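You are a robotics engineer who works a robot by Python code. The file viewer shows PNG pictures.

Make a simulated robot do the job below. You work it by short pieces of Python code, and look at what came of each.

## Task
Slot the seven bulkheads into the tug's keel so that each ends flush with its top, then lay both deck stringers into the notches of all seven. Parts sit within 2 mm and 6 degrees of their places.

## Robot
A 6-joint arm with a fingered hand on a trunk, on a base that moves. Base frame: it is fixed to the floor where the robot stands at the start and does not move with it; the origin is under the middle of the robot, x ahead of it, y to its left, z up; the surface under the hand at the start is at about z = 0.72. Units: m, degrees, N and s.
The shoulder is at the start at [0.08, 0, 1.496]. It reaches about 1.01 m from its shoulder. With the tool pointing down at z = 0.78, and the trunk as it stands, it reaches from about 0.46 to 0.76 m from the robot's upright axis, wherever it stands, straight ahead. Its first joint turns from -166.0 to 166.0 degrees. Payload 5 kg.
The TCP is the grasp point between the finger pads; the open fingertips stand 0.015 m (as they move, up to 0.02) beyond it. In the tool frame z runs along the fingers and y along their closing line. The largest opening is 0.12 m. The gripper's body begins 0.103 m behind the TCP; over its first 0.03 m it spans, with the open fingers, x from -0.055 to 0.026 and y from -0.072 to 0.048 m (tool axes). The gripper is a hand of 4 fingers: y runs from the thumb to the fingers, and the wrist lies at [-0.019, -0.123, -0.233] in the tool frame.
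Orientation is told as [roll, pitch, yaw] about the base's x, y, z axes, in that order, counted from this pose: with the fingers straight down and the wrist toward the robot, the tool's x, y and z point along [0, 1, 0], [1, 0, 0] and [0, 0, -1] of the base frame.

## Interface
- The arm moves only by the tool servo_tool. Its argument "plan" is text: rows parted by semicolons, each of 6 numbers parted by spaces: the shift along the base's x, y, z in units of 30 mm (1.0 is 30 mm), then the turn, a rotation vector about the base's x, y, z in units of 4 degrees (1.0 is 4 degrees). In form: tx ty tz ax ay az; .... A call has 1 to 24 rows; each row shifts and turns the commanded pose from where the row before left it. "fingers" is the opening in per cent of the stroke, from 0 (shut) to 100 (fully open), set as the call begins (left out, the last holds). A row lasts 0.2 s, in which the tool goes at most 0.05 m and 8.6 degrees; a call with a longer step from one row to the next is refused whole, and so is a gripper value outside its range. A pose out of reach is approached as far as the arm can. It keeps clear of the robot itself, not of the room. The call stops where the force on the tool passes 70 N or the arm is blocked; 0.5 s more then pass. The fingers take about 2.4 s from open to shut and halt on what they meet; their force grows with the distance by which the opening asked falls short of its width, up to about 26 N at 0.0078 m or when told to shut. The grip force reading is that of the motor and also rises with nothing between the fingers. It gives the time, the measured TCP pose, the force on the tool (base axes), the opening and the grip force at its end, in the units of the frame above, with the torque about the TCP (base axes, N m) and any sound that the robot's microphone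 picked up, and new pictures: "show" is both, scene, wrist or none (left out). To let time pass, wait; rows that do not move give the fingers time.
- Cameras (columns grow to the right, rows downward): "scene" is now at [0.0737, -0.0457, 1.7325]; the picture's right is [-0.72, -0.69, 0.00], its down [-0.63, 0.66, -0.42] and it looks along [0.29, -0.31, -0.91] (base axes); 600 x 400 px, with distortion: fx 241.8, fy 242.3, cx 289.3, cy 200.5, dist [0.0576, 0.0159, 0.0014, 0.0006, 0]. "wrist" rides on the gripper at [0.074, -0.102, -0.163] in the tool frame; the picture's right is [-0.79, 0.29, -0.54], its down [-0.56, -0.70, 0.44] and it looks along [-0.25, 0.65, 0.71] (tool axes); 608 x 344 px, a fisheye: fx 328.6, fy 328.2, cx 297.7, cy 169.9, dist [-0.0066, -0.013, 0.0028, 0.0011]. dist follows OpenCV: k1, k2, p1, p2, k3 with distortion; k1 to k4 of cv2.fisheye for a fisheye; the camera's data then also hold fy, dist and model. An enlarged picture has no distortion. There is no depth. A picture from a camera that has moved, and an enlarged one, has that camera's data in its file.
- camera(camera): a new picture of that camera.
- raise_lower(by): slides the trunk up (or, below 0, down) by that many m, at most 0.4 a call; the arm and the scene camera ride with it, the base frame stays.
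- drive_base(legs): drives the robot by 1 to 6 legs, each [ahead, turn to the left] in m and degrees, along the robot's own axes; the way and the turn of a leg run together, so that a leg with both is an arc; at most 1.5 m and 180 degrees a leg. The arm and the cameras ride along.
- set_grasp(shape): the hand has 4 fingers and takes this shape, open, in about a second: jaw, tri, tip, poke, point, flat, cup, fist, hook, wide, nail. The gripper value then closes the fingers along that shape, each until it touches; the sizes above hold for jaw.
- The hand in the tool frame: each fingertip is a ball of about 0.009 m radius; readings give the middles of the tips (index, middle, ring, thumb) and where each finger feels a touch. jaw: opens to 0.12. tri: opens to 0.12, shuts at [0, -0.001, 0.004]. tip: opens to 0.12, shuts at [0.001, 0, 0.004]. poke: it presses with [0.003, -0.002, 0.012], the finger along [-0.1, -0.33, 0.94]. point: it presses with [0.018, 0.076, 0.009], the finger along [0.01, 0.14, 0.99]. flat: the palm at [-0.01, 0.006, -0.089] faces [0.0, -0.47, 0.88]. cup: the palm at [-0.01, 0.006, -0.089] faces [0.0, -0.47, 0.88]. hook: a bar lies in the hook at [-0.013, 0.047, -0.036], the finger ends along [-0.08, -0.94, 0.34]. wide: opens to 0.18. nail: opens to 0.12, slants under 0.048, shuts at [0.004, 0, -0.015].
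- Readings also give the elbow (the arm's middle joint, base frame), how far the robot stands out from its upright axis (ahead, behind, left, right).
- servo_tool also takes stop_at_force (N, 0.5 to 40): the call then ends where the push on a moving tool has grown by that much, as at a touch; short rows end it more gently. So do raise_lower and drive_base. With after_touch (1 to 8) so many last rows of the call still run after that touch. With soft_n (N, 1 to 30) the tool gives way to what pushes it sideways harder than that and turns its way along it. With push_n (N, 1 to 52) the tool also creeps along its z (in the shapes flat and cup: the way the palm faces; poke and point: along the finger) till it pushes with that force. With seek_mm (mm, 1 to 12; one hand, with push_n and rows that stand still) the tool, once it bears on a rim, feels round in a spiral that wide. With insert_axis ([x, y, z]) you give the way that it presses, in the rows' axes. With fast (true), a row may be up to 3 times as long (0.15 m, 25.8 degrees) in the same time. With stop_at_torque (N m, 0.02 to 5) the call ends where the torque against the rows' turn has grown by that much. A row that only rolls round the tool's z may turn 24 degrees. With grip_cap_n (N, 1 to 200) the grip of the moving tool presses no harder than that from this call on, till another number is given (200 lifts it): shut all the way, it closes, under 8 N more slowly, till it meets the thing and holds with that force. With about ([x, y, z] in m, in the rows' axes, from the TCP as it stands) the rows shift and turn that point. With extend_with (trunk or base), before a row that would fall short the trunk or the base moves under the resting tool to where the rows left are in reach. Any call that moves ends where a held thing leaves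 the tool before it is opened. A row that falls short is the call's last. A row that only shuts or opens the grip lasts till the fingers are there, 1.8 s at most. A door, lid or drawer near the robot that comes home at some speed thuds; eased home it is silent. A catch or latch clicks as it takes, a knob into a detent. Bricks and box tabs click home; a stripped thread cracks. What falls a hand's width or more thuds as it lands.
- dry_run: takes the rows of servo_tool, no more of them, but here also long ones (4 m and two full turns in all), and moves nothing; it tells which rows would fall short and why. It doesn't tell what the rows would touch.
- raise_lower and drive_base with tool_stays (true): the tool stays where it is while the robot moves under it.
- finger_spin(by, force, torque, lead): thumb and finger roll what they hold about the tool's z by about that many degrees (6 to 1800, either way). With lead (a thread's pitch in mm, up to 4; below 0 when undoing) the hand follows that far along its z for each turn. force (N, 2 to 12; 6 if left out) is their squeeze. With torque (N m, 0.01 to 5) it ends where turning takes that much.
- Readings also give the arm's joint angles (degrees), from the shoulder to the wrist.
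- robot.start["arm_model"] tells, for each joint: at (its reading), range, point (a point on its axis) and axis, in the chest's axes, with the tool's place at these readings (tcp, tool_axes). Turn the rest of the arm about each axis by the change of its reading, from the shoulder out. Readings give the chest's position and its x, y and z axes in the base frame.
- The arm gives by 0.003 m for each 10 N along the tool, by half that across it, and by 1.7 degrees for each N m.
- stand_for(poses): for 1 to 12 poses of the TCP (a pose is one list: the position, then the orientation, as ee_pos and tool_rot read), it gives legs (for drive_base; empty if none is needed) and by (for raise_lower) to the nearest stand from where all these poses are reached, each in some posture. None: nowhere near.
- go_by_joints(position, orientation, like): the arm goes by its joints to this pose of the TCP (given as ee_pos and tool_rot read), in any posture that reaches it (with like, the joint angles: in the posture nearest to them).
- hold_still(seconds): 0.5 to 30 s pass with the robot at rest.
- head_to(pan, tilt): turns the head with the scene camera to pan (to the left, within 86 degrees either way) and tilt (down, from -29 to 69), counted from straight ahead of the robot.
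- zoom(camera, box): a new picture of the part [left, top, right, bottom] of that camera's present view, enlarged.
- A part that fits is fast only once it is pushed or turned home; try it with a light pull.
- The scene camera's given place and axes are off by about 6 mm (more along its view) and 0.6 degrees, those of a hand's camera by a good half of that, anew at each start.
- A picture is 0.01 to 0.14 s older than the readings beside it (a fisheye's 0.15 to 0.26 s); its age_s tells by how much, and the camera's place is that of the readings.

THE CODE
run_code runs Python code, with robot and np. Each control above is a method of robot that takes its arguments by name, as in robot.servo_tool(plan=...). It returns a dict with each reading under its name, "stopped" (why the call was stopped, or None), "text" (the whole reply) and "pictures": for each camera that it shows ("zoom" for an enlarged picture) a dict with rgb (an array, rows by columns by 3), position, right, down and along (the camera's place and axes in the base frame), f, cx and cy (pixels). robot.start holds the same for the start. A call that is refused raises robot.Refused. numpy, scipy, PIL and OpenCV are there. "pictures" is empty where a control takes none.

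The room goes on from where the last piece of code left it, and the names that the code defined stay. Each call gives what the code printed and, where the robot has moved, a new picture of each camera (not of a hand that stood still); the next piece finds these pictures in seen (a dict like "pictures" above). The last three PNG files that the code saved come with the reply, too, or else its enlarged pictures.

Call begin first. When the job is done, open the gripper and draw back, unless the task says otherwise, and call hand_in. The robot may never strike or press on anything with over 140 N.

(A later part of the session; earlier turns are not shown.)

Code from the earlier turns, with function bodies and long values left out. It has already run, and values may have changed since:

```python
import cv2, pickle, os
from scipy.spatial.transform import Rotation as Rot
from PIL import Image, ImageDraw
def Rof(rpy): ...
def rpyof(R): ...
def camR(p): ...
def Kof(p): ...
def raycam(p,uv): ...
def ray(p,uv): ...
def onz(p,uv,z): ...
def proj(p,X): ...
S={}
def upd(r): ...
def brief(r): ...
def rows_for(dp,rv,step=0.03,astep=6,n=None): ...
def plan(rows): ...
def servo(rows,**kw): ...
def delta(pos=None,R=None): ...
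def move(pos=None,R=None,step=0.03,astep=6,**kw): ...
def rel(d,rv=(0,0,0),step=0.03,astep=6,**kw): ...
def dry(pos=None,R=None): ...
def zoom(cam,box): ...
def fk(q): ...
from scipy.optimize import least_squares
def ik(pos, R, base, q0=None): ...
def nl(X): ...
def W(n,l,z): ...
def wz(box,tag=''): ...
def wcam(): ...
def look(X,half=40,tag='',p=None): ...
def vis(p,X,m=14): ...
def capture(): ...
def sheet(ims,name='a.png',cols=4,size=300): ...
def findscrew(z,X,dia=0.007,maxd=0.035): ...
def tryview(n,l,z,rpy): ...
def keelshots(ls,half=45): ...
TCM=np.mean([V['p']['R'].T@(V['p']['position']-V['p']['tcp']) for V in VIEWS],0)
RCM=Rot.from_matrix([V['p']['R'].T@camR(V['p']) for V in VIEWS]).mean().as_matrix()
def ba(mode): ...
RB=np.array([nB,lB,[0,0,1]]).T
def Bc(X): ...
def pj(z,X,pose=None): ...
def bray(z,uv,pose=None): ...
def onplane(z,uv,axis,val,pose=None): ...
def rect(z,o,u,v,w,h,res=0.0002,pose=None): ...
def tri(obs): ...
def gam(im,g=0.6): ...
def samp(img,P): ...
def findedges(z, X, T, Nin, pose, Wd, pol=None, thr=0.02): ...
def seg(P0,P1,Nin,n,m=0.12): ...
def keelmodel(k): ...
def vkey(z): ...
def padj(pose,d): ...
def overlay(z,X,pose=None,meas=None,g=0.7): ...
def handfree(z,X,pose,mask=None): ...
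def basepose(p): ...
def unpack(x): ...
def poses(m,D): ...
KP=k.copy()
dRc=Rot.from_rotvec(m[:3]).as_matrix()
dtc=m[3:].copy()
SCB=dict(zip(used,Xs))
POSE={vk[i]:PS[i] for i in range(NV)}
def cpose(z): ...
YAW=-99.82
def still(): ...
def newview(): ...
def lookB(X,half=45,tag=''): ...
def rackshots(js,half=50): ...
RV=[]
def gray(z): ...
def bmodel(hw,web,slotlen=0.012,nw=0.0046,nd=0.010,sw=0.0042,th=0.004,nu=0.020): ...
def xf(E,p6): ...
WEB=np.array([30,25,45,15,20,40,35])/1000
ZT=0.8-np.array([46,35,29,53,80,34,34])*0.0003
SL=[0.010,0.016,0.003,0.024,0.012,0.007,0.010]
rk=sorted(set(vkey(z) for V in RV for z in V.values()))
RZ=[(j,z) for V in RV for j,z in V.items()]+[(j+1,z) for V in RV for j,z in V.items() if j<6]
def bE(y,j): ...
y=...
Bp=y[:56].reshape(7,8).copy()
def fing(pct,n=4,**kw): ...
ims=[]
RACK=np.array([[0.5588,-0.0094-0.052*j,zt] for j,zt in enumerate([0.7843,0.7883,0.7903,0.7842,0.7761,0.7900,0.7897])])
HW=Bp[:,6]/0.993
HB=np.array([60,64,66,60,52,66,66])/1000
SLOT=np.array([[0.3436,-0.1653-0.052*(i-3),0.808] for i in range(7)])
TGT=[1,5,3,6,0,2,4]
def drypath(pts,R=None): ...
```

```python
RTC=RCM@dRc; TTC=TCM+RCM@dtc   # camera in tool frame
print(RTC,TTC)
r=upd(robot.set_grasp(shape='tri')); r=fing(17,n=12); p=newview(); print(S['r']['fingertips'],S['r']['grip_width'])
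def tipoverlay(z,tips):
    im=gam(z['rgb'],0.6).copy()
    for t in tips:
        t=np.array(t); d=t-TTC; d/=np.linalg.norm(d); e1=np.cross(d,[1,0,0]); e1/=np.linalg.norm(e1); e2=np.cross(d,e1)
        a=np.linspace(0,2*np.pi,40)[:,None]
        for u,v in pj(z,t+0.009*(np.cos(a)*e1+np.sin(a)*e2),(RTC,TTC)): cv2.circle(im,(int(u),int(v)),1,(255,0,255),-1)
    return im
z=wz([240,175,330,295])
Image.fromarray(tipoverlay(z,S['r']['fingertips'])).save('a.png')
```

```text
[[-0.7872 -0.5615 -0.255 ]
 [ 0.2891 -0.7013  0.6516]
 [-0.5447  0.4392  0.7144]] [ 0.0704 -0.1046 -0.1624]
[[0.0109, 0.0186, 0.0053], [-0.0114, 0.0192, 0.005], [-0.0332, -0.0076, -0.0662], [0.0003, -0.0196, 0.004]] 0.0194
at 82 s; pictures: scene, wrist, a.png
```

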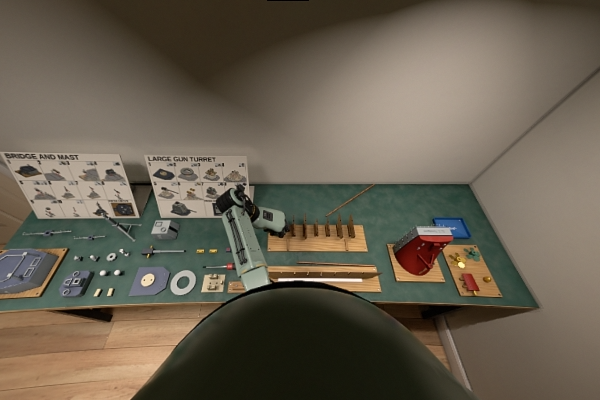

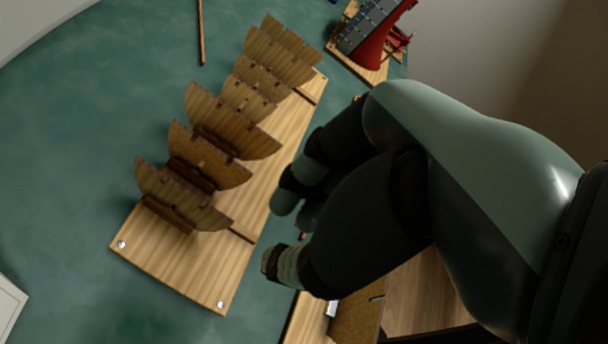

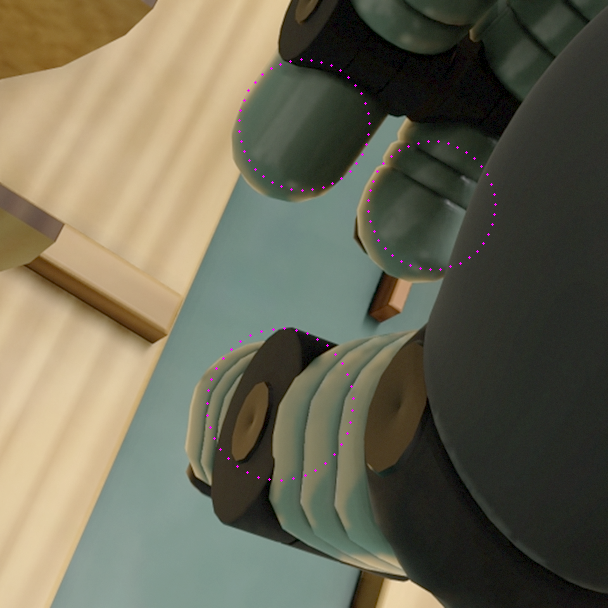

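```python
DZ=0.003
dtc=dtc+RCM.T@np.array([0,0,-DZ]); TTC=TCM+RCM@dtc
for kk in POSE: POSE[kk]=(POSE[kk][0],POSE[kk][1]+[0,0,DZ])
KP[2]+=DZ; RACK[:,2]+=DZ; SLOT[:,2]+=DZ
for kk in SCB: SCB[kk]=SCB[kk]+[0,0,DZ]
KP[3:]=[-0.1653,0.052,0.0043,0.004,0.02,0.03,0.04,0.045,0.035,0.025,0.015]; KP[1]=0
KE=keelmodel(KP)
def toolpose(cp):
    R=cp[0]@RTC.T; return R,cp[1]-R@TTC
RT0=RB.T@Rof([0,0,YAW])
def moveB(P,R=None,**kw): return move(RB@np.array(P,float),None if R is None else RB@R,**kw)
def relB(d,rv=(0,0,0),**kw): return rel(RB@np.array(d,float),RB@np.array(rv,float),**kw)
def mkmask(poly):
    m_=np.zeros((344,608),np.uint8); cv2.fillPoly(m_,[np.array(poly)],1); return m_
MOPEN=mkmask([[365,80],[608,100],[608,344],[330,310],[290,295],[258,280],[258,245],[275,238],[292,240],[295,220],[272,220],[264,200],[280,165],[305,135]])
def BM(j,full=False):
    return bmodel(HW[j],WEB[j],(HB[j]-WEB[j]-0.004) if full else SL[j],0.0047,0.010,0.0043,0.004,0.020)
def fitcam(zs,Es,mask,pose0=None,Wds=(9,5,3),thr=0.05,prior=(0.07,0.0007)):
    cp=cpose(zs[0]) if pose0 is None else pose0; d=np.zeros(6); E=np.vstack([e[:,:9] for e in Es]); pol=np.concatenate([e[:,9] if e.shape[1]>9 else np.zeros(len(e)) for e in Es])
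    for Wd in Wds:
        M=[]
        for z in zs:
            ps=padj(cp,d); ok,uv,nn,b_=findedges(z,E[:,:3],E[:,3:6],E[:,6:9],ps,Wd,pol,thr); ok&=handfree(z,E[:,:3],ps,mask); M.append((z,np.nonzero(ok)[0],uv[ok],nn[ok]))
        def f(d): return np.concatenate([np.sum((pj(z,E[ii,:3],padj(cp,d))-uv)*nn,1)/1.0 for z,ii,uv,nn in M if len(ii)]+[d[:3]/np.radians(prior[0]),d[3:]/prior[1]])
        s=least_squares(f,d,x_scale=0.001,loss='soft_l1'); d=s.x
    return padj(cp,d),d,(len(s.fun)-6,float(np.median(abs(s.fun[:-6]))))
def rackE(j): return xf(BM(j),np.r_[RACK[j],0,0,0])
def hover(j,u=-0.0255,h=0.03):
    P=RACK[j]+[u,0,h]
    c=Bc(S['p'])
    moveB([P[0],P[1],max(c[2],0.85)],RT0); moveB(P,RT0); newview()
    zs=[lookB(RACK[j]+[0.01,0,-0.015],55)]
    cp,d,q=fitcam(zs,[rackE(j)],MOPEN); R,t=toolpose(cp)
    print('hover',j,'fit',q,'d',(d[3:]*1000).round(2),'tcp-rack',((t-RACK[j])*1000).round(2),'rot',Rot.from_matrix(R@RT0.T).as_rotvec(degrees=True).round(2))
    Image.fromarray(overlay(zs[0],rackE(j)[:,:3],cp)).save('a.png')
    return R,t
R_,t_=hover(0); print(brief(S['r']))
```

```text
hover 0 fit (61, 0.13977309673129726) d [-0.2   0.46 -0.06] tcp-rack [-25.87  -0.53  28.6 ] rot [-0.05 -0.2  -0.02]
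t=84.4 pos=[0.5235, -0.1011, 0.8162] rot=[0.1, -0.1, -99.8] F=[-0.2, 0.6, 0.3] M=[-0.03, 0.0, 0.0] w=0.0191 gf=0.1 q=[-17.4, 20.7, 0.0, 62.4, -35.3, -94.3, 107.9] stop=None
at 84 s; pictures: scene, wrist, a.png
```

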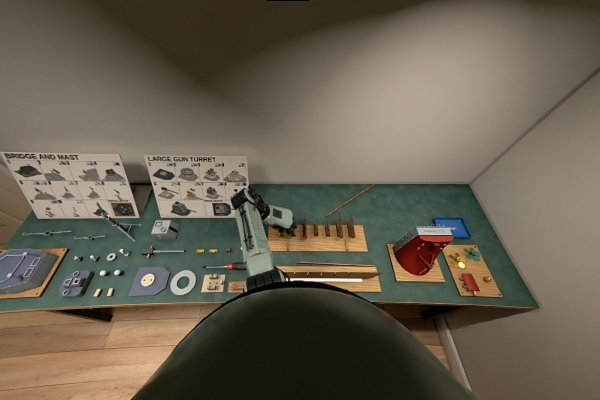

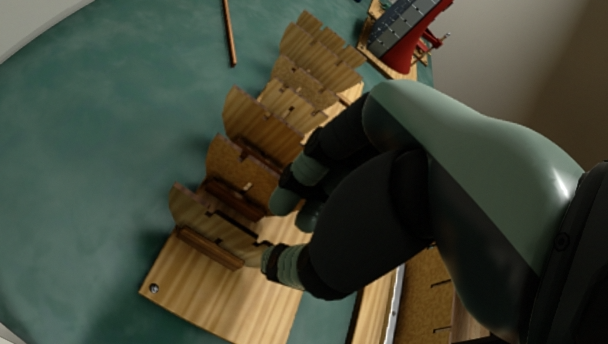

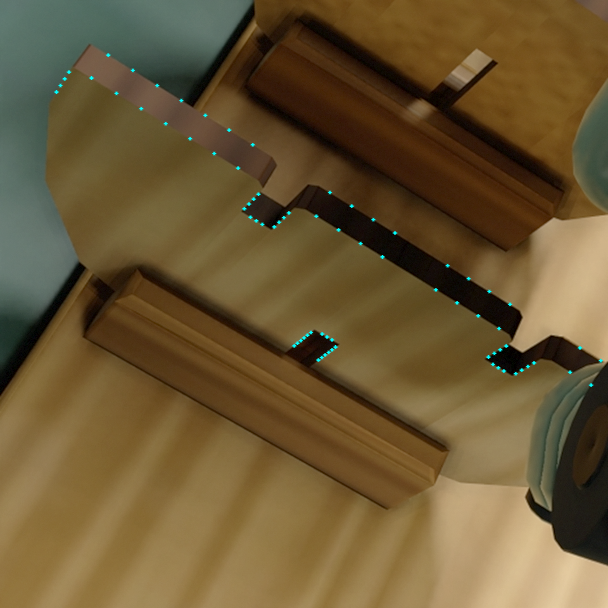

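```python
r=relB([0.0003,0,-0.0376],step=0.008,stop_at_force=3); print(brief(r))
r=fing(0,n=6,grip_cap_n=14); print(r['text'])
newview()
z=lookB(RACK[0]+[0.01,0,-0.015],60)
```

```text
t=86.3 pos=[0.5229, -0.1006, 0.7773] rot=[0.1, -0.1, -99.8] F=[0.1, 0.0, 0.4] M=[0.03, 0.02, -0.01] w=0.0191 gf=0.0 q=[-17.4, 23.0, 0.0, 51.8, -35.3, -87.5, 112.6] stop=None
clock: 88.7
ee_pos: [0.5235, -0.1018, 0.7775]
tool_rot: [0.1, -0.1, -99.8]
force: [1.0, -0.4, 0.0]
mean force: [-0.21, -0.27, -0.02]
moment: [-0.01, 0.03, -0.02]
grip_width: 0.0003
gripper_force: 14.0
shape: tri
fingertips: [[0.0122, 0.0082, 0.0057], [-0.0115, 0.0082, 0.0044], [-0.033, -0.0061, -0.0768], [-0.0002, -0.0096, 0.0032]]
touch: [[0.0124, 0.002, 0.0055], [-0.0106, 0.0013, 0.0045], -, [0.0002, -0.0017, 0.0027]]
joint angles: [-17.4, 23.0, 0.0, 51.9, -35.3, -87.6, 112.6]
elbow: [0.2096, -0.0139, 1.136]
joints allow a turn about the tool's z of: [30.0, -190.0]
trunk travel left (down, up): [-0.775, 0.065]
robot x, y, heading: [-0.0622, -0.0269, -10.2]
stands out: [0.679, 0.296, 0.338, 0.338]
chest position: [-0.0624, -0.0249, 1.4962]
chest axes: [[0.9838, -0.1794, -0.0001], [0.1794, 0.9838, 0.0], [0.0001, 0.0, 1.0]]
head pan, tilt: [0.0, 55.1]
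at 89 s; pictures: scene, wrist, 230_zoom.png
```

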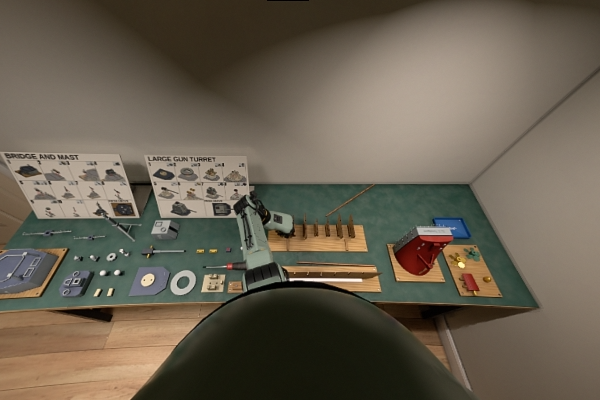

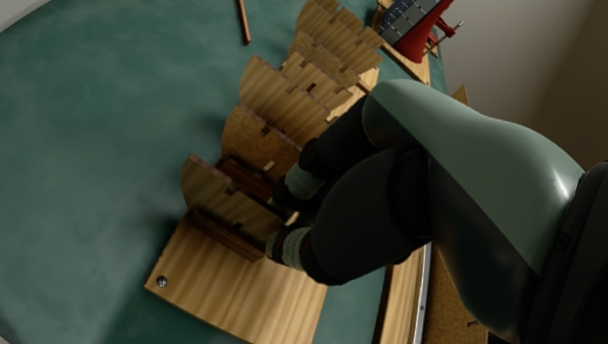

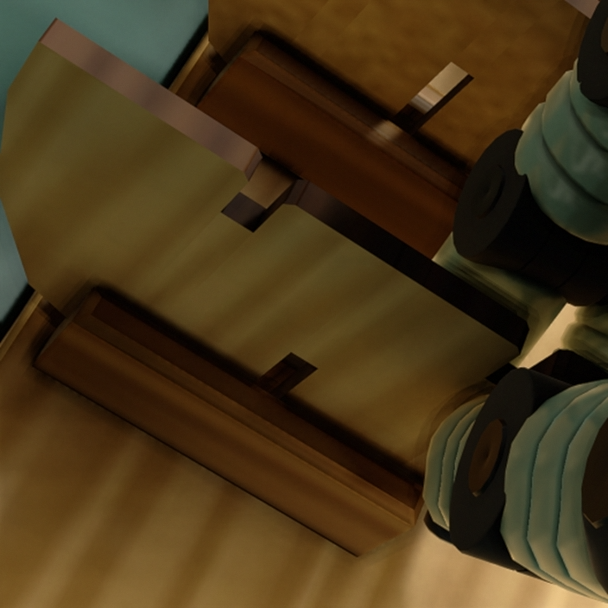

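```python
r=relB([0,0,0.024],step=0.006,stop_at_force=6); print(brief(r))
if not r['stopped']:
    r=relB([0,0,0.08],step=0.02); print(brief(r))
newview(); print(S['r']['fingertips'],S['r'].get('touch'))
MSHUT=mkmask([[365,80],[608,100],[608,344],[330,300],[300,275],[263,262],[262,235],[280,222],[288,215],[270,200],[268,185],[285,165],[305,135]])
def heldguess(u=-0.0255,h=-0.009): return (RT0.T,RT0.T@np.array([-u,0,-h]))   # bulkhead in tool frame
def lookT(Xt,half,tag=''):
    u,v=pj(S['w'],Xt,(RTC,TTC))[0]; u=np.clip(u,half,608-half); v=np.clip(v,half,344-half)
    return wz([u-half,v-half,u+half,v+half],tag)
Rh,th=heldguess()
z=lookT(th+Rh@np.array([0.018,0,-0.02]),62)
Eh=BM(0,True)
Image.fromarray(overlay(z,Eh[:,:3]@Rh.T+th,(RTC,TTC))).save('a.png')
```

```text
t=90.6 pos=[0.5242, -0.101, 0.8026] rot=[-0.2, 0.0, -99.9] F=[-0.1, -0.5, -0.5] M=[-0.01, 0.02, -0.02] w=0.0003 gf=13.8 q=[-17.3, 21.6, 0.0, 58.6, -35.1, -92.2, 109.2] stop=None
t=91.9 pos=[0.5246, -0.1005, 0.8798] rot=[-0.2, 0.0, -99.9] F=[0.8, 0.4, -0.4] M=[0.03, 0.0, -0.01] w=0.0003 gf=14.3 q=[-17.3, 19.5, 0.0, 75.1, -36.3, -103.9, 100.7] stop=None
[[0.0107, 0.0085, 0.0057], [-0.0113, 0.0085, 0.0041], [-0.033, -0.0047, -0.0777], [-0.0002, -0.0096, 0.0032]] [[0.0109, 0.0012, 0.0045], [-0.0104, 0.0014, 0.0036], None, [0.0007, -0.0021, 0.0036]]
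at 92 s; pictures: scene, wrist, a.png
```

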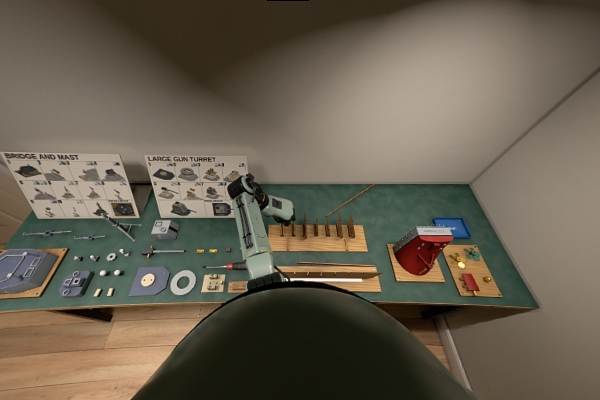

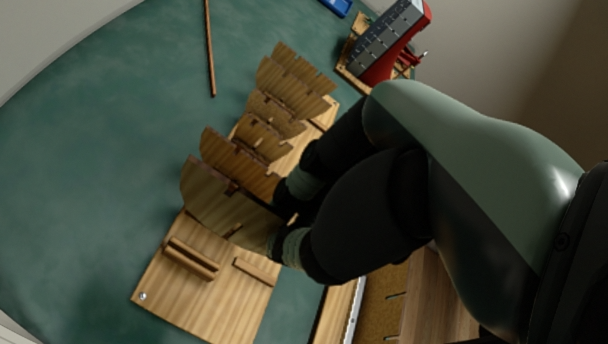

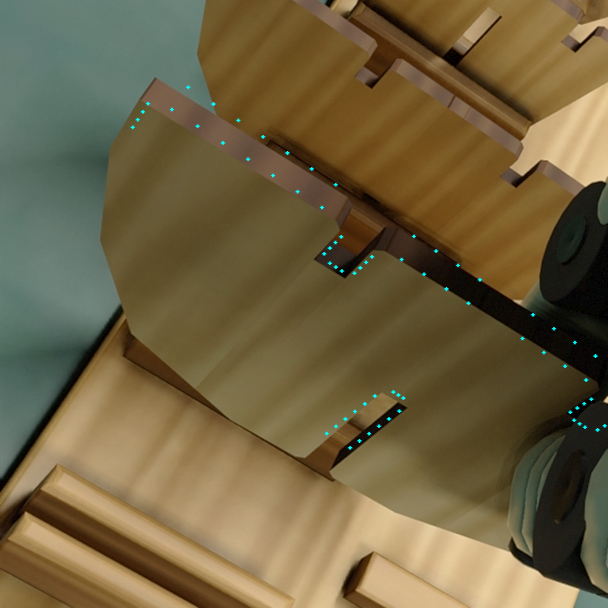

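```python
def hx(E,Rh,th): return np.c_[E[:,:3]@Rh.T+th,E[:,3:6]@Rh.T,E[:,6:9]@Rh.T]
def fitheld(zs,E,H0,mask=None,Wds=(14,8,4,3),thr=0.04,prior=(3,0.003)):
    mask=MSHUT if mask is None else mask
    cp=(RTC,TTC); d=np.zeros(6)
    def P(d): return H0[0]@Rot.from_rotvec(d[:3]).as_matrix(),H0[1]+H0[0]@d[3:]
    for Wd in Wds:
        M=[]; Ex=hx(E,*P(d))
        for z in zs:
            ok,uv,nn,b_=findedges(z,Ex[:,:3],Ex[:,3:6],Ex[:,6:9],cp,Wd,None,thr); ok&=handfree(z,Ex[:,:3],cp,mask); M.append((z,np.nonzero(ok)[0],uv[ok],nn[ok]))
        def f(d):
            R,t=P(d); X=E[:,:3]@R.T+t
            return np.concatenate([np.sum((pj(z,X[ii],cp)-uv)*nn,1)/0.6 for z,ii,uv,nn in M if len(ii)]+[d[:3]/np.radians(prior[0]),d[3:]/prior[1]])
        s=least_squares(f,d,x_scale=0.001,loss='soft_l1' if Wd>4 else 'cauchy'); d=s.x
    cov=np.linalg.inv(s.jac.T@s.jac); sd=np.sqrt(np.diag(cov))
    return P(d),(len(s.fun)-6,round(float(np.median(abs(s.fun[:-6]))),2),np.degrees(sd[:3]).round(2),(sd[3:]*1000).round(2))
def hdesc(H): return 'rot(n,l,z)',Rot.from_matrix(RT0@H[0]).as_rotvec(degrees=True).round(2),'off',(RT0@H[1]*1000).round(2)
H,q=fitheld([z],Eh,heldguess()); print(q,hdesc(H))
im=rect(z,H[1]+H[0]@np.array([0.06,0.002,0.005]),H[0]@[-1,0,0],H[0]@[0,0,-1],0.09,0.075,0.0001,(RTC,TTC))
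Image.fromarray(gam(im)).save('a.png')
Image.fromarray(overlay(z,hx(Eh,*H)[:,:3],(RTC,TTC))).save('b.png')
```

```text
(53, 0.16, array([0.15, 0.08, 0.09]), array([0.03, 0.14, 0.22])) ('rot(n,l,z)', array([1.86, 0.72, 1.25]), 'off', array([26.54,  1.05, 10.82]))
at 92 s; pictures: a.png, b.png
```

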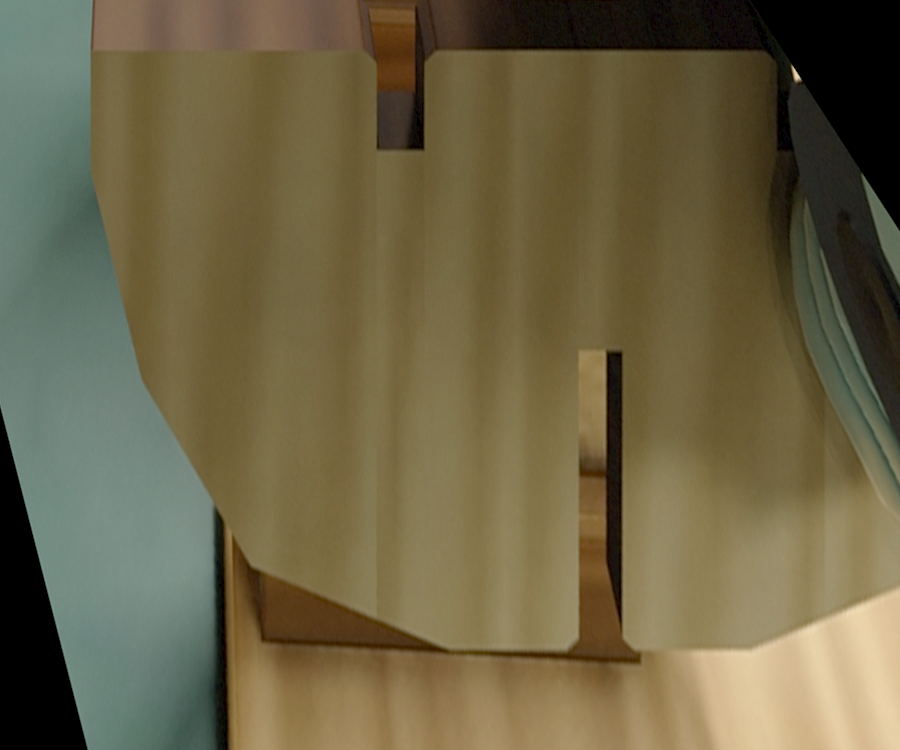

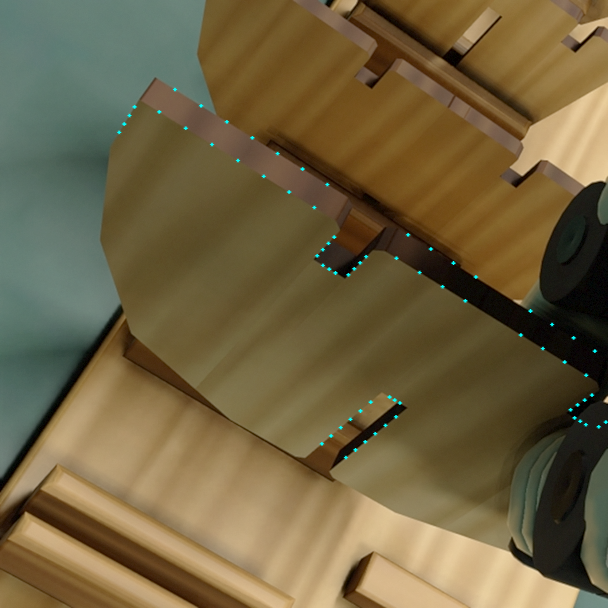

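```python
OUT={j:np.array([[1,0],[1,0.2],[0.9,0.55],[0.68,0.86],[0.3,1.0]]) for j in range(7)}
def outline(j,w=0.002):
    o=OUT[j]*[HW[j],-HB[j]]; o=np.vstack([o,(o*[-1,1])[::-1]]); return np.c_[o[:,0],np.full(len(o),w),o[:,1]]
def BMfull(j):
    E=[BM(j,True)]; o=outline(j)
    for a_,b_ in [(1,2),(2,3),(3,4),(5,6),(6,7),(7,8)]:
        T=o[b_]-o[a_]; N=np.cross(T,[0,1,0]); N/=np.linalg.norm(N); E.append(seg(o[a_],o[b_],N,6,0.15))
    for s in (1,-1): E.append(seg([s*0.004,0.002,-HB[j]],[s*OUT[j][4,0]*HW[j],0.002,-HB[j]],[0,0,1],4,0.15))
    return np.vstack(E)
PLACED={}
def occl(w,cp,polys,base,dil=3):
    m_=np.zeros((344,608),np.uint8)
    for X in polys:
        uv=pj(w,X,cp); cv2.fillPoly(m_,[cv2.convexHull(np.round(uv).astype(np.int32))],1)
    return cv2.dilate(m_,np.ones((2*dil+1,2*dil+1),np.uint8))|base
def body(j,R,t): return np.vstack([outline(j,0.002),outline(j,-0.002)])@R.T+t
def measure(j,H,save=True,mask=None,hw=(6,3,2),extra=True):
    mask=MSHUT if mask is None else mask
    i=TGT[j]; p=newview()
    zh=lookT(H[1]+H[0]@np.array([0.016,0,-0.022]),62)
    H,q=fitheld([zh],BMfull(j),H,mask,Wds=hw,prior=(1.5,0.002))
    cp=cpose(p); Rt,tt=toolpose(cp)
    zs=[zh,lookB(SLOT[i]+[0,0.035,-0.015],50)]
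    if extra: zs.append(lookB(SLOT[i]+[0,-0.075,-0.02],45))
    m_=occl(p,cp,[body(j,Rt@H[0],Rt@H[1]+tt)]+[body(k,np.eye(3),SLOT[TGT[k]]) for k in PLACED],mask)
    cp,d,q2=fitcam(zs,[KE],m_,Wds=(10,5,3),thr=0.08); Rt,tt=toolpose(cp)
    Rb,tb=Rt@H[0],Rt@H[1]+tt
    rv=Rot.from_matrix(Rb).as_rotvec(degrees=True); bot=tb+Rb@np.array([0,0,-HB[j]]); wb=tb+Rb@np.array([0,0,-WEB[j]])
    print('held',q[:2],hdesc(H)[1::2],'keel',q2,'d',(d[3:]*1000).round(1))
    print('  rot',rv.round(2),'top',((tb-SLOT[i])*1000).round(2),'web',((wb-SLOT[i])*1000).round(2),'bottom',((bot-SLOT[i])*1000).round(2))
    if save:
        vis_=lambda z:KE[handfree(z,KE[:,:3],cp,m_),:3]
        sheet([overlay(z,np.vstack([vis_(z),hx(BMfull(j),Rb,tb)[:,:3]]),cp) for z in zs],cols=3,size=500)
    return H,Rb,tb,tt
def correct(j,Rb,tb,tt,height,rot=True,**kw):
    # bring the plate upright with its top 'height' above flush
    tgt=SLOT[TGT[j]]+[0,0,height]
    dR=Rb.T if rot else np.eye(3); tnew=tgt+dR@(tt-tb)
    return relB(tnew-tt,Rot.from_matrix(dR).as_rotvec(degrees=True),**kw)
def carry(j,H,gap=0.008):
    Rt=H[0].T; P=SLOT[TGT[j]]+[0,0,HB[j]+gap]-Rt@H[1]
    c=Bc(S['p']); zz=P[2]+0.008
    if c[2]<zz-0.003: moveB([c[0],c[1],zz])
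    moveB([P[0],P[1],zz],Rt,step=0.025); still(); return moveB(P,Rt,step=0.01)
H,q=fitheld([z],BMfull(0),H,Wds=(5,3)); print(q,hdesc(H))
r=carry(0,H); print(brief(r))
H,Rb,tb,tt=measure(0,H)
```

```text
(83, 0.21, array([0.05, 0.06, 0.05]), array([0.03, 0.12, 0.16])) ('rot(n,l,z)', array([1.85, 0.69, 1.29]), 'off', array([26.54,  1.08, 10.88]))
t=96.0 pos=[0.302, -0.1185, 0.869] rot=[0.4, -1.7, -101.0] F=[-0.3, 0.4, -0.3] M=[-0.01, 0.0, -0.01] w=0.0003 gf=14.1 q=[-20.8, -12.1, 0.0, 109.9, -38.3, -109.1, 102.4] stop=None
held (9, 0.34) (array([ 2.31, -1.07,  1.  ]), array([26.25,  2.99, 13.04])) keel (146, 0.19652872022416273) d [-1.   0.6  0.2]
  rot [ 0.56 -1.49 -0.15] top [-1.04 -0.38 70.88] web [-0.25 -0.09 40.9 ] bottom [ 0.53  0.2  10.91]
at 97 s; pictures: scene, wrist, a.png
```

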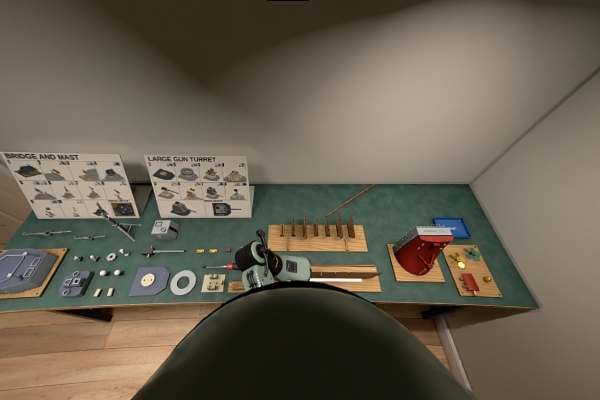

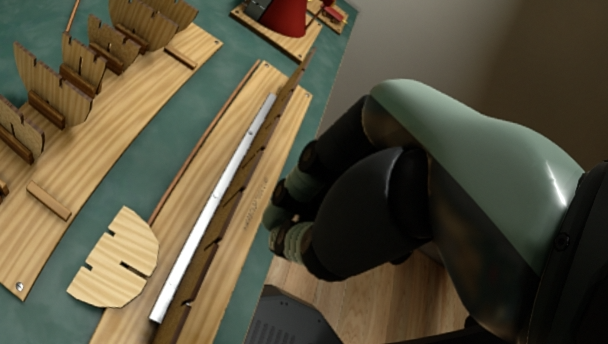

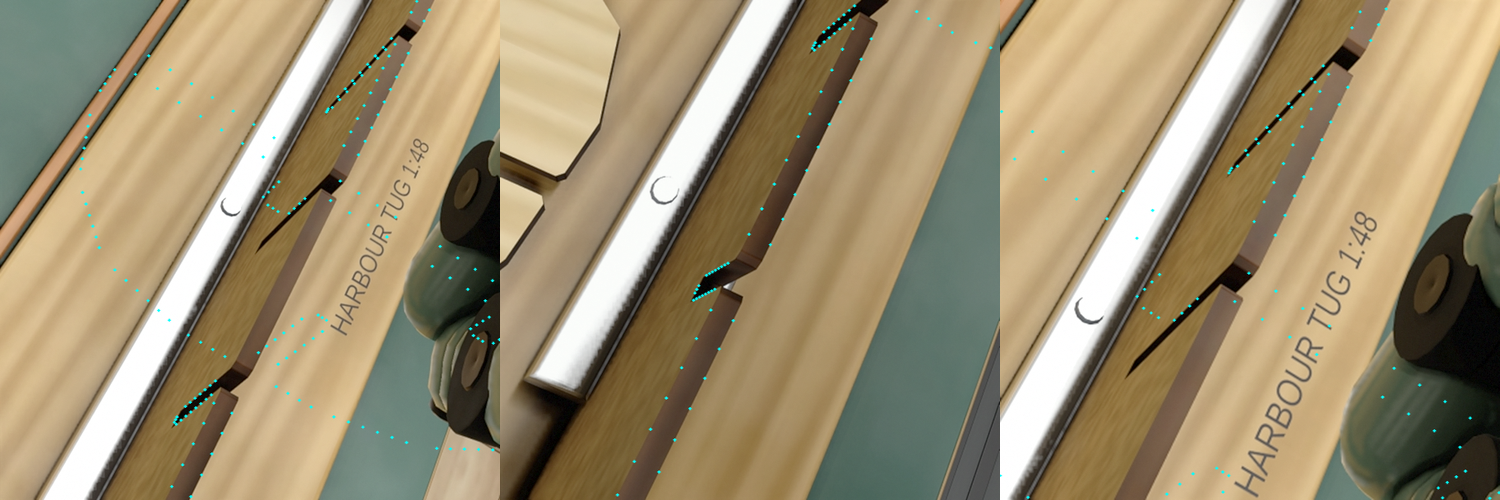

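```python
HIST=[]
KNOWN={'stopped','text','clock','ee_pos','tool_rot','force','moment','grip_width','gripper_force','shape','fingertips','joint angles','elbow','trunk travel left (down, up)','robot x, y, heading','stands out','chest position','chest axes','head pan, tilt','pictures','touch','mean force',"joints allow a turn about the tool's z of"}
def upd(r):
    S['r']=r; S['p']=np.array(r['ee_pos'],float); S['R']=Rof(r['tool_rot']); HIST.append({k:v for k,v in r.items() if k!='pictures'})
    ex={k:v for k,v in r.items() if k not in KNOWN}
    if ex or r['stopped']: print('  !!',r['clock'],r['stopped'],ex)
    return r
print(S['r']['text'])
za=lookB([0.41,-0.05,0.735],65)
zb=lookB([0.41,-0.09,0.735],30)
sc=robot.camera(camera='scene')['pictures']['scene']
zc=zoom('scene',[255,215,395,305])
```

```text
clock: 96.5
ee_pos: [0.3019, -0.1185, 0.8692]
tool_rot: [0.4, -1.7, -101.0]
force: [-0.6, -0.4, -0.3]
mean force: [0.16, -0.09, 0.24]
moment: [0.02, 0.01, -0.02]
grip_width: 0.0003
gripper_force: 14.2
shape: tri
fingertips: [[0.0106, 0.005, 0.0053], [-0.0104, 0.0046, 0.0019], [-0.033, -0.0047, -0.0777], [0.0009, -0.0045, 0.0021]]
joint angles: [-20.9, -12.1, 0.0, 109.9, -38.3, -109.1, 102.4]
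elbow: [-0.0314, -0.0497, 1.092]
trunk travel left (down, up): [-0.775, 0.065]
robot x, y, heading: [-0.0622, -0.0269, -10.2]
stands out: [0.466, 0.296, 0.338, 0.338]
chest position: [-0.0637, -0.0242, 1.4949]
chest axes: [[0.9838, -0.1794, -0.0001], [0.1794, 0.9838, 0.0], [0.0001, 0.0, 1.0]]
head pan, tilt: [0.0, 55.1]
at 97 s; pictures: 247_zoom.png, 248_zoom.png, 250_zoom.png
```

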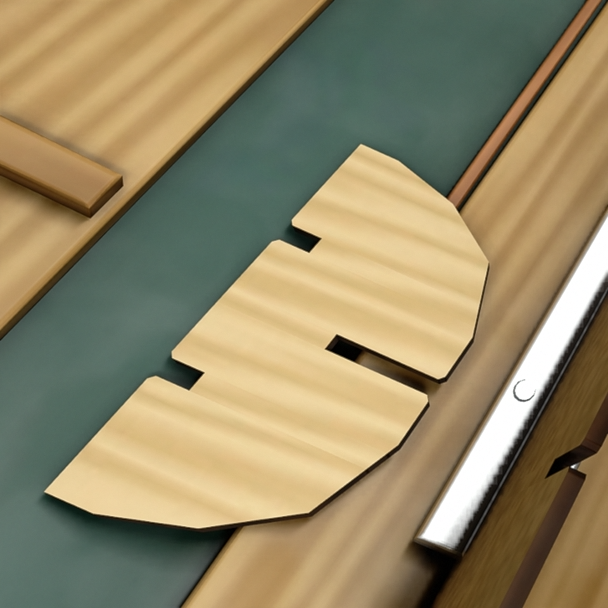

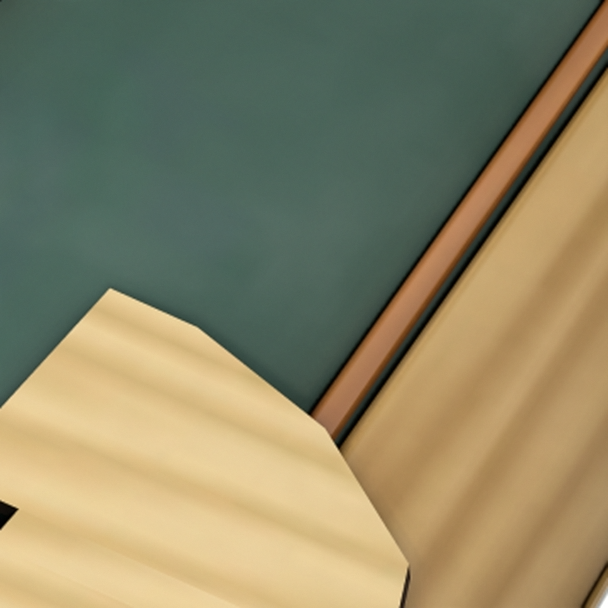

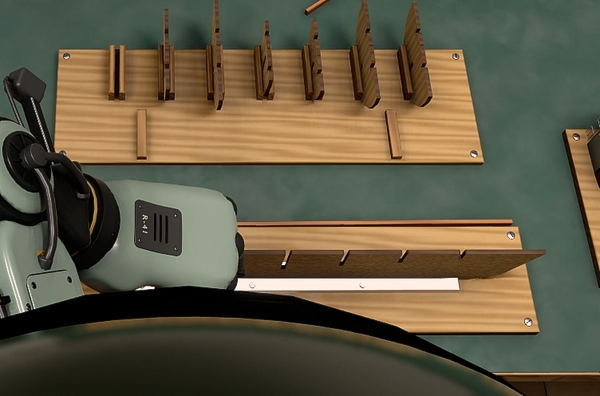

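```python
cp=cpose(za)
obj=np.array([[0.051,0,0],[0.051,0,-0.012],[0.0459,0,-0.033],[0.0347,0,-0.0516],[0.0153,0,-0.06],[-0.0153,0,-0.06],[-0.0347,0,-0.0516],[-0.0459,0,-0.033],[-0.051,0,-0.012],[-0.051,0,0],[0.00215,0,-0.03],[-0.00215,0,-0.03]])
img=np.array([[45,492],[94,514],[199,528],[308,513],[397,449],[472,340],[488,264],[456,207],[398,160],[361,144],[325,348],[337,334]],float)
def pnp(z,obj,img,cp):
    K=np.array([[z['f'],0,z['cx']],[0,z['f'],z['cy']],[0,0,1]])
    n_,rv,tv,e=cv2.solvePnPGeneric(obj,img,K,None,flags=cv2.SOLVEPNP_IPPE)
    rv,tv=cv2.solvePnPRefineLM(obj,img,K,None,rv[0],tv[0]); print('reproj',np.ravel(e))
    return cp[0]@cv2.Rodrigues(rv)[0],cp[0]@tv.ravel()+cp[1]
Rf,tf=pnp(za,obj,img,cp); print(Rf,tf); print(obj@Rf.T+tf)
```

```text
reproj [1.0763 6.7196]
[[ 0.0476  0.2796  0.9589]
 [ 0.9985  0.011  -0.0528]
 [-0.0253  0.96   -0.2787]] [ 0.4309 -0.0293  0.7234]
[[ 0.4333  0.0216  0.7221]
 [ 0.4218  0.0222  0.7255]
 [ 0.4014  0.0183  0.7315]
 [ 0.383   0.0081  0.7369]
 [ 0.3741 -0.0109  0.7398]
 [ 0.3726 -0.0414  0.7405]
 [ 0.3797 -0.0612  0.7387]
 [ 0.397  -0.0734  0.7338]
 [ 0.4169 -0.0796  0.7281]
 [ 0.4284 -0.0802  0.7247]
 [ 0.4022 -0.0256  0.7317]
 [ 0.402  -0.0299  0.7319]]
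at 97 s; pictures: none, as the robot has not moved
```

```python
r=fing(17,n=6,grip_cap_n=200)
R_,t_=hover(1)
def descend(j,t_,u=-0.0255,h=-0.009,dl=-0.0005):
    tgt=RACK[j]+[u,dl,h]; d=tgt-t_
    if np.linalg.norm(d[:2])>0.0007: relB([d[0],d[1],0]); d[:2]=0
    r=relB(d,step=0.008,stop_at_force=3); print(brief(r)); return r
descend(1,t_)
r=fing(0,n=6,grip_cap_n=14); print(brief(r),r['fingertips'],r.get('touch'))
def inhand(j,H,full=False,Wds=(14,8,4,3),save=False):
    newview(); z=lookT(H[1]+H[0]@np.array([0.016,0,-0.022]),62)
    E=BMfull(j) if full else BM(j)
    H,q=fitheld([z],E,H,Wds=Wds); r=S['r']
    print(r['clock'],q[:2],hdesc(H)[1::2],'gf',r['gripper_force'],np.array(r['fingertips'])[[0,1,3]].ravel()*1000)
    if save: Image.fromarray(overlay(z,hx(E,*H)[:,:3],(RTC,TTC))).save('a.png')
    S['zh']=z
    return H
H=inhand(1,heldguess())
r=relB([0,0,0.003]); H=inhand(1,H)
for k_ in range(4):
    upd(robot.hold_still(seconds=2)); H=inhand(1,H,save=True)
```

```text
hover 1 fit (55, 0.12578667472533522) d [-0.47 -0.79 -0.94] tcp-rack [-25.68  -1.56  30.52] rot [ 0.15 -0.01  0.21]
t=104.4 pos=[0.5152, -0.1511, 0.7817] rot=[0.0, 0.0, -99.7] F=[0.1, 0.5, 0.6] M=[0.0, -0.04, 0.01] w=0.0193 gf=0.0 q=[-11.8, 20.4, 0.0, 56.8, -36.1, -86.3, 106.5] stop=None
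t=106.7 pos=[0.515, -0.1512, 0.7819] rot=[0.0, 0.0, -99.5] F=[-0.2, -0.5, 0.7] M=[0.0, 0.06, 0.04] w=0.0001 gf=13.8 q=[-11.8, 20.4, 0.0, 56.9, -36.2, -86.4, 106.4] stop=None [[0.0112, 0.0099, 0.004], [-0.011, 0.0098, 0.0055], [-0.0328, -0.0069, -0.0756], [-0.0002, -0.0085, 0.0038]] [[0.0113, 0.0023, 0.0035], [-0.0098, 0.0021, 0.0048], None, [-0.0007, -0.0004, 0.003]]
107.2 (54, 0.18) (array([-0.12, -0.11, -1.42]), array([25.13, -0.5 , 10.03])) gf 14.2 [ 11.2   9.9   4.  -11.    9.8   5.5  -0.2  -8.5   3.8]
108.2 (55, 0.25) (array([ 0.02, -0.69, -1.39]), array([25.07, -0.74,  9.86])) gf 13.9 [ 11.2   9.9   4.  -11.    9.8   5.5  -0.2  -8.5   3.8]
110.7 (54, 0.24) (array([-0.07, -0.88, -1.4 ]), array([24.5 , -0.63, 10.01])) gf 13.9 [ 11.2   9.9   4.  -12.    8.7   4.5  -0.4  -8.8   2.7]
113.2 (52, 0.19) (array([-0.14,  0.04, -1.37]), array([24.6 , -0.43,  9.65])) gf 14.5 [ 11.6   8.8   5.1 -12.    8.7   4.5  -1.   -9.3   4.6]
115.8 (51, 0.2) (array([-0.14,  0.04, -1.37]), array([24.6 , -0.43,  9.65])) gf 14.0 [ 11.6   8.8   5.1 -12.    8.7   4.5  -1.   -9.3   4.6]
118.3 (50, 0.17) (array([-0.32,  0.18, -1.23]), array([24.36, -0.21,  9.68])) gf 13.5 [ 10.7   9.9   4.6 -12.    8.7   4.5  -0.4  -9.7   3.4]
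at 118 s; pictures: scene, wrist, a.png
```

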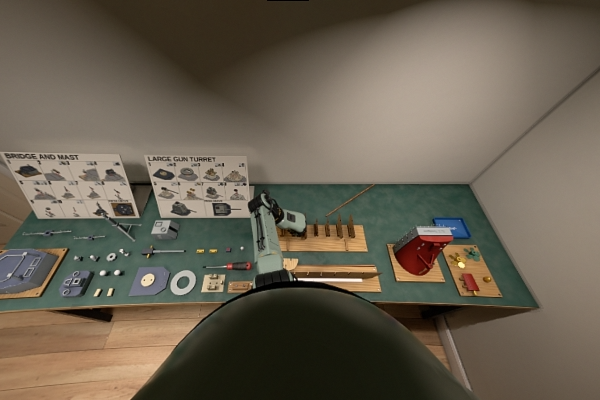

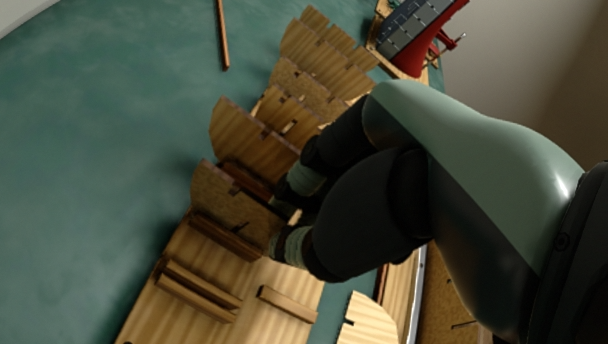

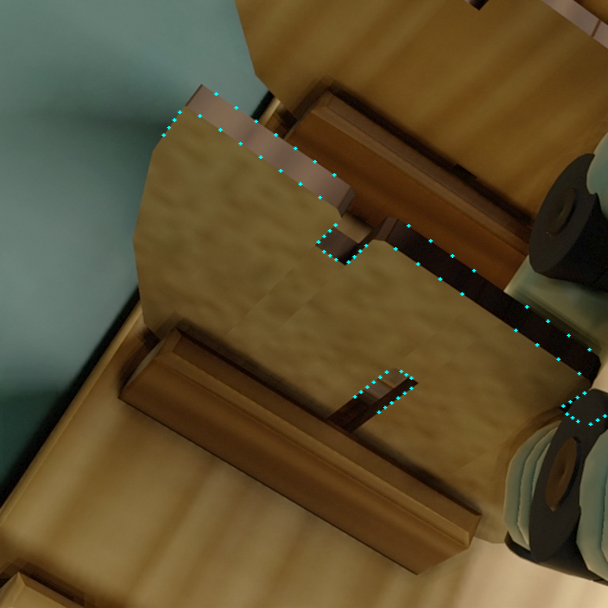

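```python
for k_ in range(4): H=inhand(1,H,Wds=(8,4,3))
print('cap 6')
r=fing(0,n=5,grip_cap_n=6)
for k_ in range(3): H=inhand(1,H,Wds=(8,4,3))
for k_ in range(4):
    upd(robot.hold_still(seconds=2)); H=inhand(1,H,Wds=(8,4,3),save=True)
print(S['r']['text'])
```

```text
118.8 (53, 0.24) (array([-0.24,  0.18, -1.22]), array([24.35, -0.26,  9.61])) gf 14.1 [ 10.7   9.9   4.6 -12.    8.7   4.5  -0.4  -9.7   3.4]
119.3 (55, 0.2) (array([-0.24,  0.18, -1.22]), array([24.36, -0.26,  9.62])) gf 14.1 [ 10.7   9.9   4.6 -12.    8.7   4.5  -0.4  -9.7   3.4]
119.8 (54, 0.21) (array([-0.24,  0.19, -1.23]), array([24.36, -0.26,  9.61])) gf 13.7 [ 10.7   9.9   4.6 -12.    8.7   4.5  -0.4  -9.7   3.4]
120.3 (54, 0.21) (array([-0.21,  0.19, -1.22]), array([24.36, -0.27,  9.6 ])) gf 13.9 [ 10.7   9.9   4.6 -12.    8.7   4.5  -0.4  -9.7   3.4]
cap 6
122.0 (55, 0.21) (array([-1.3 ,  0.22, -1.14]), array([24.87,  0.46,  8.91])) gf 5.7 [ 11.    8.9   5.  -10.4   8.8   5.2  -1.1  -9.8   3.4]
122.5 (50, 0.17) (array([-1.23,  0.24, -1.13]), array([24.86,  0.48,  8.95])) gf 6.2 [ 11.    8.9   5.  -10.4   8.8   5.2  -1.1  -9.8   3.4]
123.0 (53, 0.19) (array([-1.27,  0.25, -1.14]), array([24.86,  0.49,  8.96])) gf 6.1 [ 11.    8.9   5.  -10.4   8.8   5.2  -1.1  -9.8   3.4]
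125.5 (54, 0.22) (array([-1.28,  0.26, -1.15]), array([24.86,  0.48,  8.94])) gf 6.7 [ 10.8  10.2   5.  -10.4   8.8   5.2  -0.3  -9.6   3.9]
128.0 (58, 0.21) (array([-0.98,  0.36, -1.29]), array([24.95,  0.22,  9.23])) gf 5.7 [ 11.9  10.4   4.5 -10.4   8.8   5.2  -0.5 -10.2   4.2]
130.5 (55, 0.22) (array([-0.92,  0.16, -1.28]), array([24.67,  0.28,  9.24])) gf 6.3 [ 11.9  10.4   4.5 -10.4   8.8   5.2  -0.5 -10.2   4.2]
133.0 (55, 0.2) (array([-0.93,  0.17, -1.28]), array([24.66,  0.25,  9.22])) gf 6.3 [ 11.9  10.4   4.5 -10.4   8.8   5.2  -0.5 -10.2   4.2]
clock: 133.0
ee_pos: [0.5156, -0.1505, 0.7839]
tool_rot: [0.0, 0.0, -99.5]
force: [-0.2, -0.1, -0.6]
mean force: [0.27, -0.24, 0.04]
moment: [0.01, -0.01, 0.0]
grip_width: 0.0001
gripper_force: 6.3
shape: tri
fingertips: [[0.0119, 0.0104, 0.0045], [-0.0104, 0.0088, 0.0052], [-0.0327, -0.0057, -0.0779], [-0.0005, -0.0102, 0.0042]]
touch: [[0.0107, 0.0023, 0.0051], [-0.0108, 0.0016, 0.005], -, [-0.0014, -0.0018, 0.0043]]
joint angles: [-11.8, 20.2, 0.0, 57.7, -36.1, -86.8, 106.0]
elbow: [0.1951, -0.0338, 1.1252]
trunk travel left (down, up): [-0.775, 0.065]
robot x, y, heading: [-0.0622, -0.0269, -10.2]
stands out: [0.681, 0.296, 0.338, 0.338]
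chest position: [-0.0637, -0.0243, 1.4949]
chest axes: [[0.9838, -0.1794, -0.0001], [0.1794, 0.9838, 0.0], [0.0001, 0.0, 1.0]]
head pan, tilt: [0.0, 55.1]
at 133 s; pictures: scene, wrist, a.png
```

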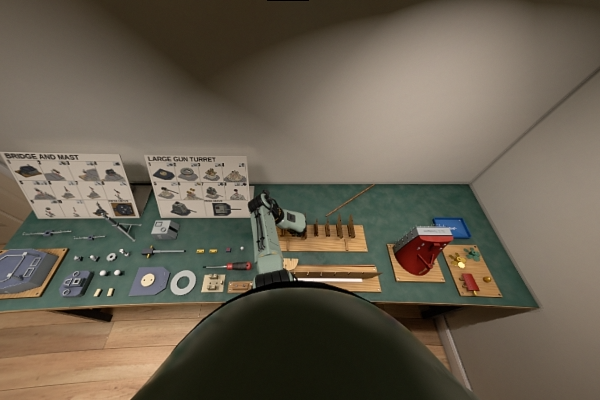

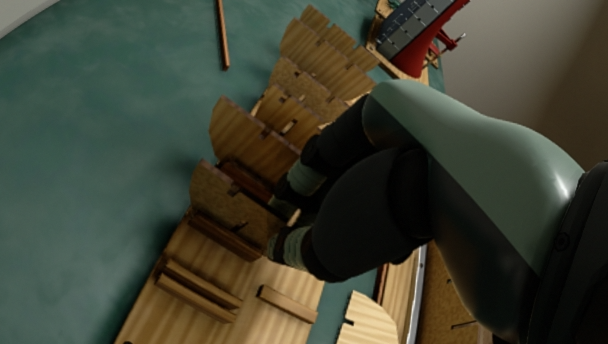

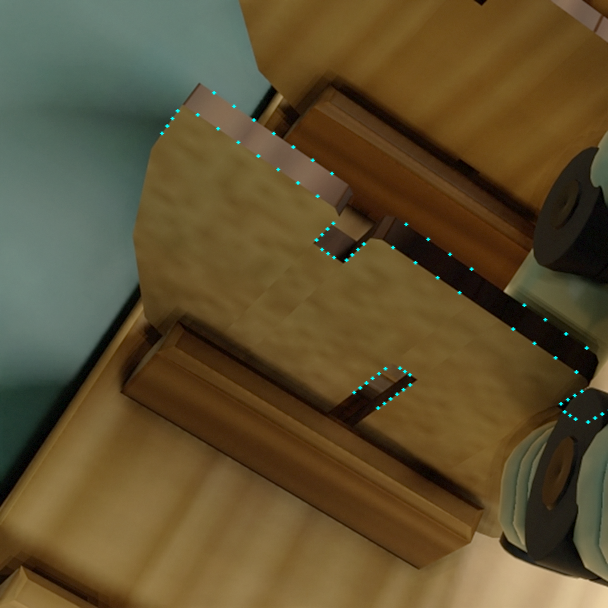

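```python
r=relB([0,0,-0.0025]); r=fing(17,n=4); print(brief(r))
r=relB([0,0,0.06],step=0.015,stop_at_force=4); print(brief(r))
r=upd(robot.set_grasp(shape='tip')); r=fing(17,n=10); print(r['fingertips'])
R_,t_=hover(1,u=-0.034)
descend(1,t_,u=-0.034,h=-0.008)
r=fing(0,n=6,grip_cap_n=8); print(brief(r),r['fingertips'],r.get('touch'))
H=inhand(1,heldguess(-0.034,-0.008))
r=relB([0,0,0.003]); H=inhand(1,H)
for k_ in range(6):
    upd(robot.hold_still(seconds=2.5)); H=inhand(1,H,save=True)
```

```text
t=135.5 pos=[0.5152, -0.1505, 0.7824] rot=[0.0, 0.1, -99.5] F=[-0.7, -0.2, -0.6] M=[0.02, -0.01, 0.01] w=0.0217 gf=0.1 q=[-11.8, 20.3, 0.0, 57.1, -36.1, -86.5, 106.3] stop=None
t=138.4 pos=[0.5161, -0.1494, 0.8422] rot=[0.0, 0.1, -99.5] F=[-0.8, 0.8, 0.4] M=[0.04, -0.01, 0.02] w=0.0217 gf=0.1 q=[-12.0, 18.0, 0.0, 71.0, -36.2, -95.9, 99.7] stop=None
[[0.0007, 0.0193, 0.0049], [-0.011, -0.004, -0.0551], [-0.0328, -0.0087, -0.0651], [-0.0001, -0.0196, 0.0048]]
hover 1 fit (66, 0.13506074021068853) d [-0.8   0.49 -0.77] tcp-rack [-34.66  -0.92  29.21] rot [0.2  0.04 0.08]
t=147.7 pos=[0.5055, -0.1504, 0.7839] rot=[0.0, 0.1, -100.1] F=[-0.3, 0.1, 0.1] M=[0.01, 0.03, 0.0] w=0.0201 gf=0.1 q=[-11.9, 18.5, 0.0, 60.3, -36.0, -87.9, 106.0] stop=None
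t=150.0 pos=[0.5054, -0.1505, 0.7843] rot=[0.0, 0.1, -100.2] F=[0.0, -1.0, 0.7] M=[-0.02, 0.0, -0.02] w=0.0007 gf=7.2 q=[-11.8, 18.4, 0.0, 60.3, -36.0, -87.9, 106.0] stop=None [[0.0037, 0.0106, 0.0053], [-0.0103, -0.0038, -0.0687], [-0.033, -0.0074, -0.0763], [-0.0007, -0.0081, 0.0044]] [[0.0038, 0.0039, 0.0047], None, None, [0.0012, -0.0006, 0.0038]]
150.5 (37, 0.22) (array([ 1.93, -7.04,  6.49]), array([31.53, -1.38,  5.83])) gf 8.1 [  3.7  10.6   5.3 -11.   -2.1 -69.9  -0.7  -8.1   4.4]
151.6 (37, 0.14) (array([ 2.47, -6.35,  7.1 ]), array([31.89, -1.58,  4.63])) gf 8.0 [  3.7  10.6   5.3 -11.   -2.1 -69.9  -0.7  -8.1   4.4]
154.6 (41, 0.21) (array([ 2.61, -6.03,  6.96]), array([32.17, -1.53,  4.77])) gf 7.4 [  3.7  10.6   5.3 -11.   -2.1 -69.9   0.8  -7.3   2.3]
157.6 (39, 0.14) (array([ 2.72, -5.28,  6.48]), array([32.06, -1.94,  4.17])) gf 8.2 [  3.7  10.6   5.3 -11.   -2.1 -69.9   0.8  -7.3   2.3]
160.6 (37, 0.12) (array([ 2.62, -5.09,  6.32]), array([32.25, -1.57,  4.74])) gf 7.8 [  3.7  10.6   5.3 -11.   -2.1 -69.9   0.8  -7.3   2.3]
163.6 (35, 0.12) (array([ 2.69, -5.45,  6.58]), array([32.1 , -1.81,  4.36])) gf 8.0 [  3.7  10.6   5.3 -11.   -2.1 -69.9   0.8  -7.3   2.3]
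166.6 (38, 0.14) (array([ 2.74, -5.45,  6.59]), array([32.09, -1.84,  4.3 ])) gf 8.3 [  3.7  10.6   5.3 -11.   -2.1 -69.9   0.8  -7.3   2.3]
169.6 (41, 0.35) (array([ 1.61, -6.75,  6.75]), array([31.99, -1.16,  4.63])) gf 7.7 [  3.7   9.2   4.4 -11.   -2.1 -69.9   1.3  -9.2   2.7]
at 170 s; pictures: scene, wrist, a.png
```

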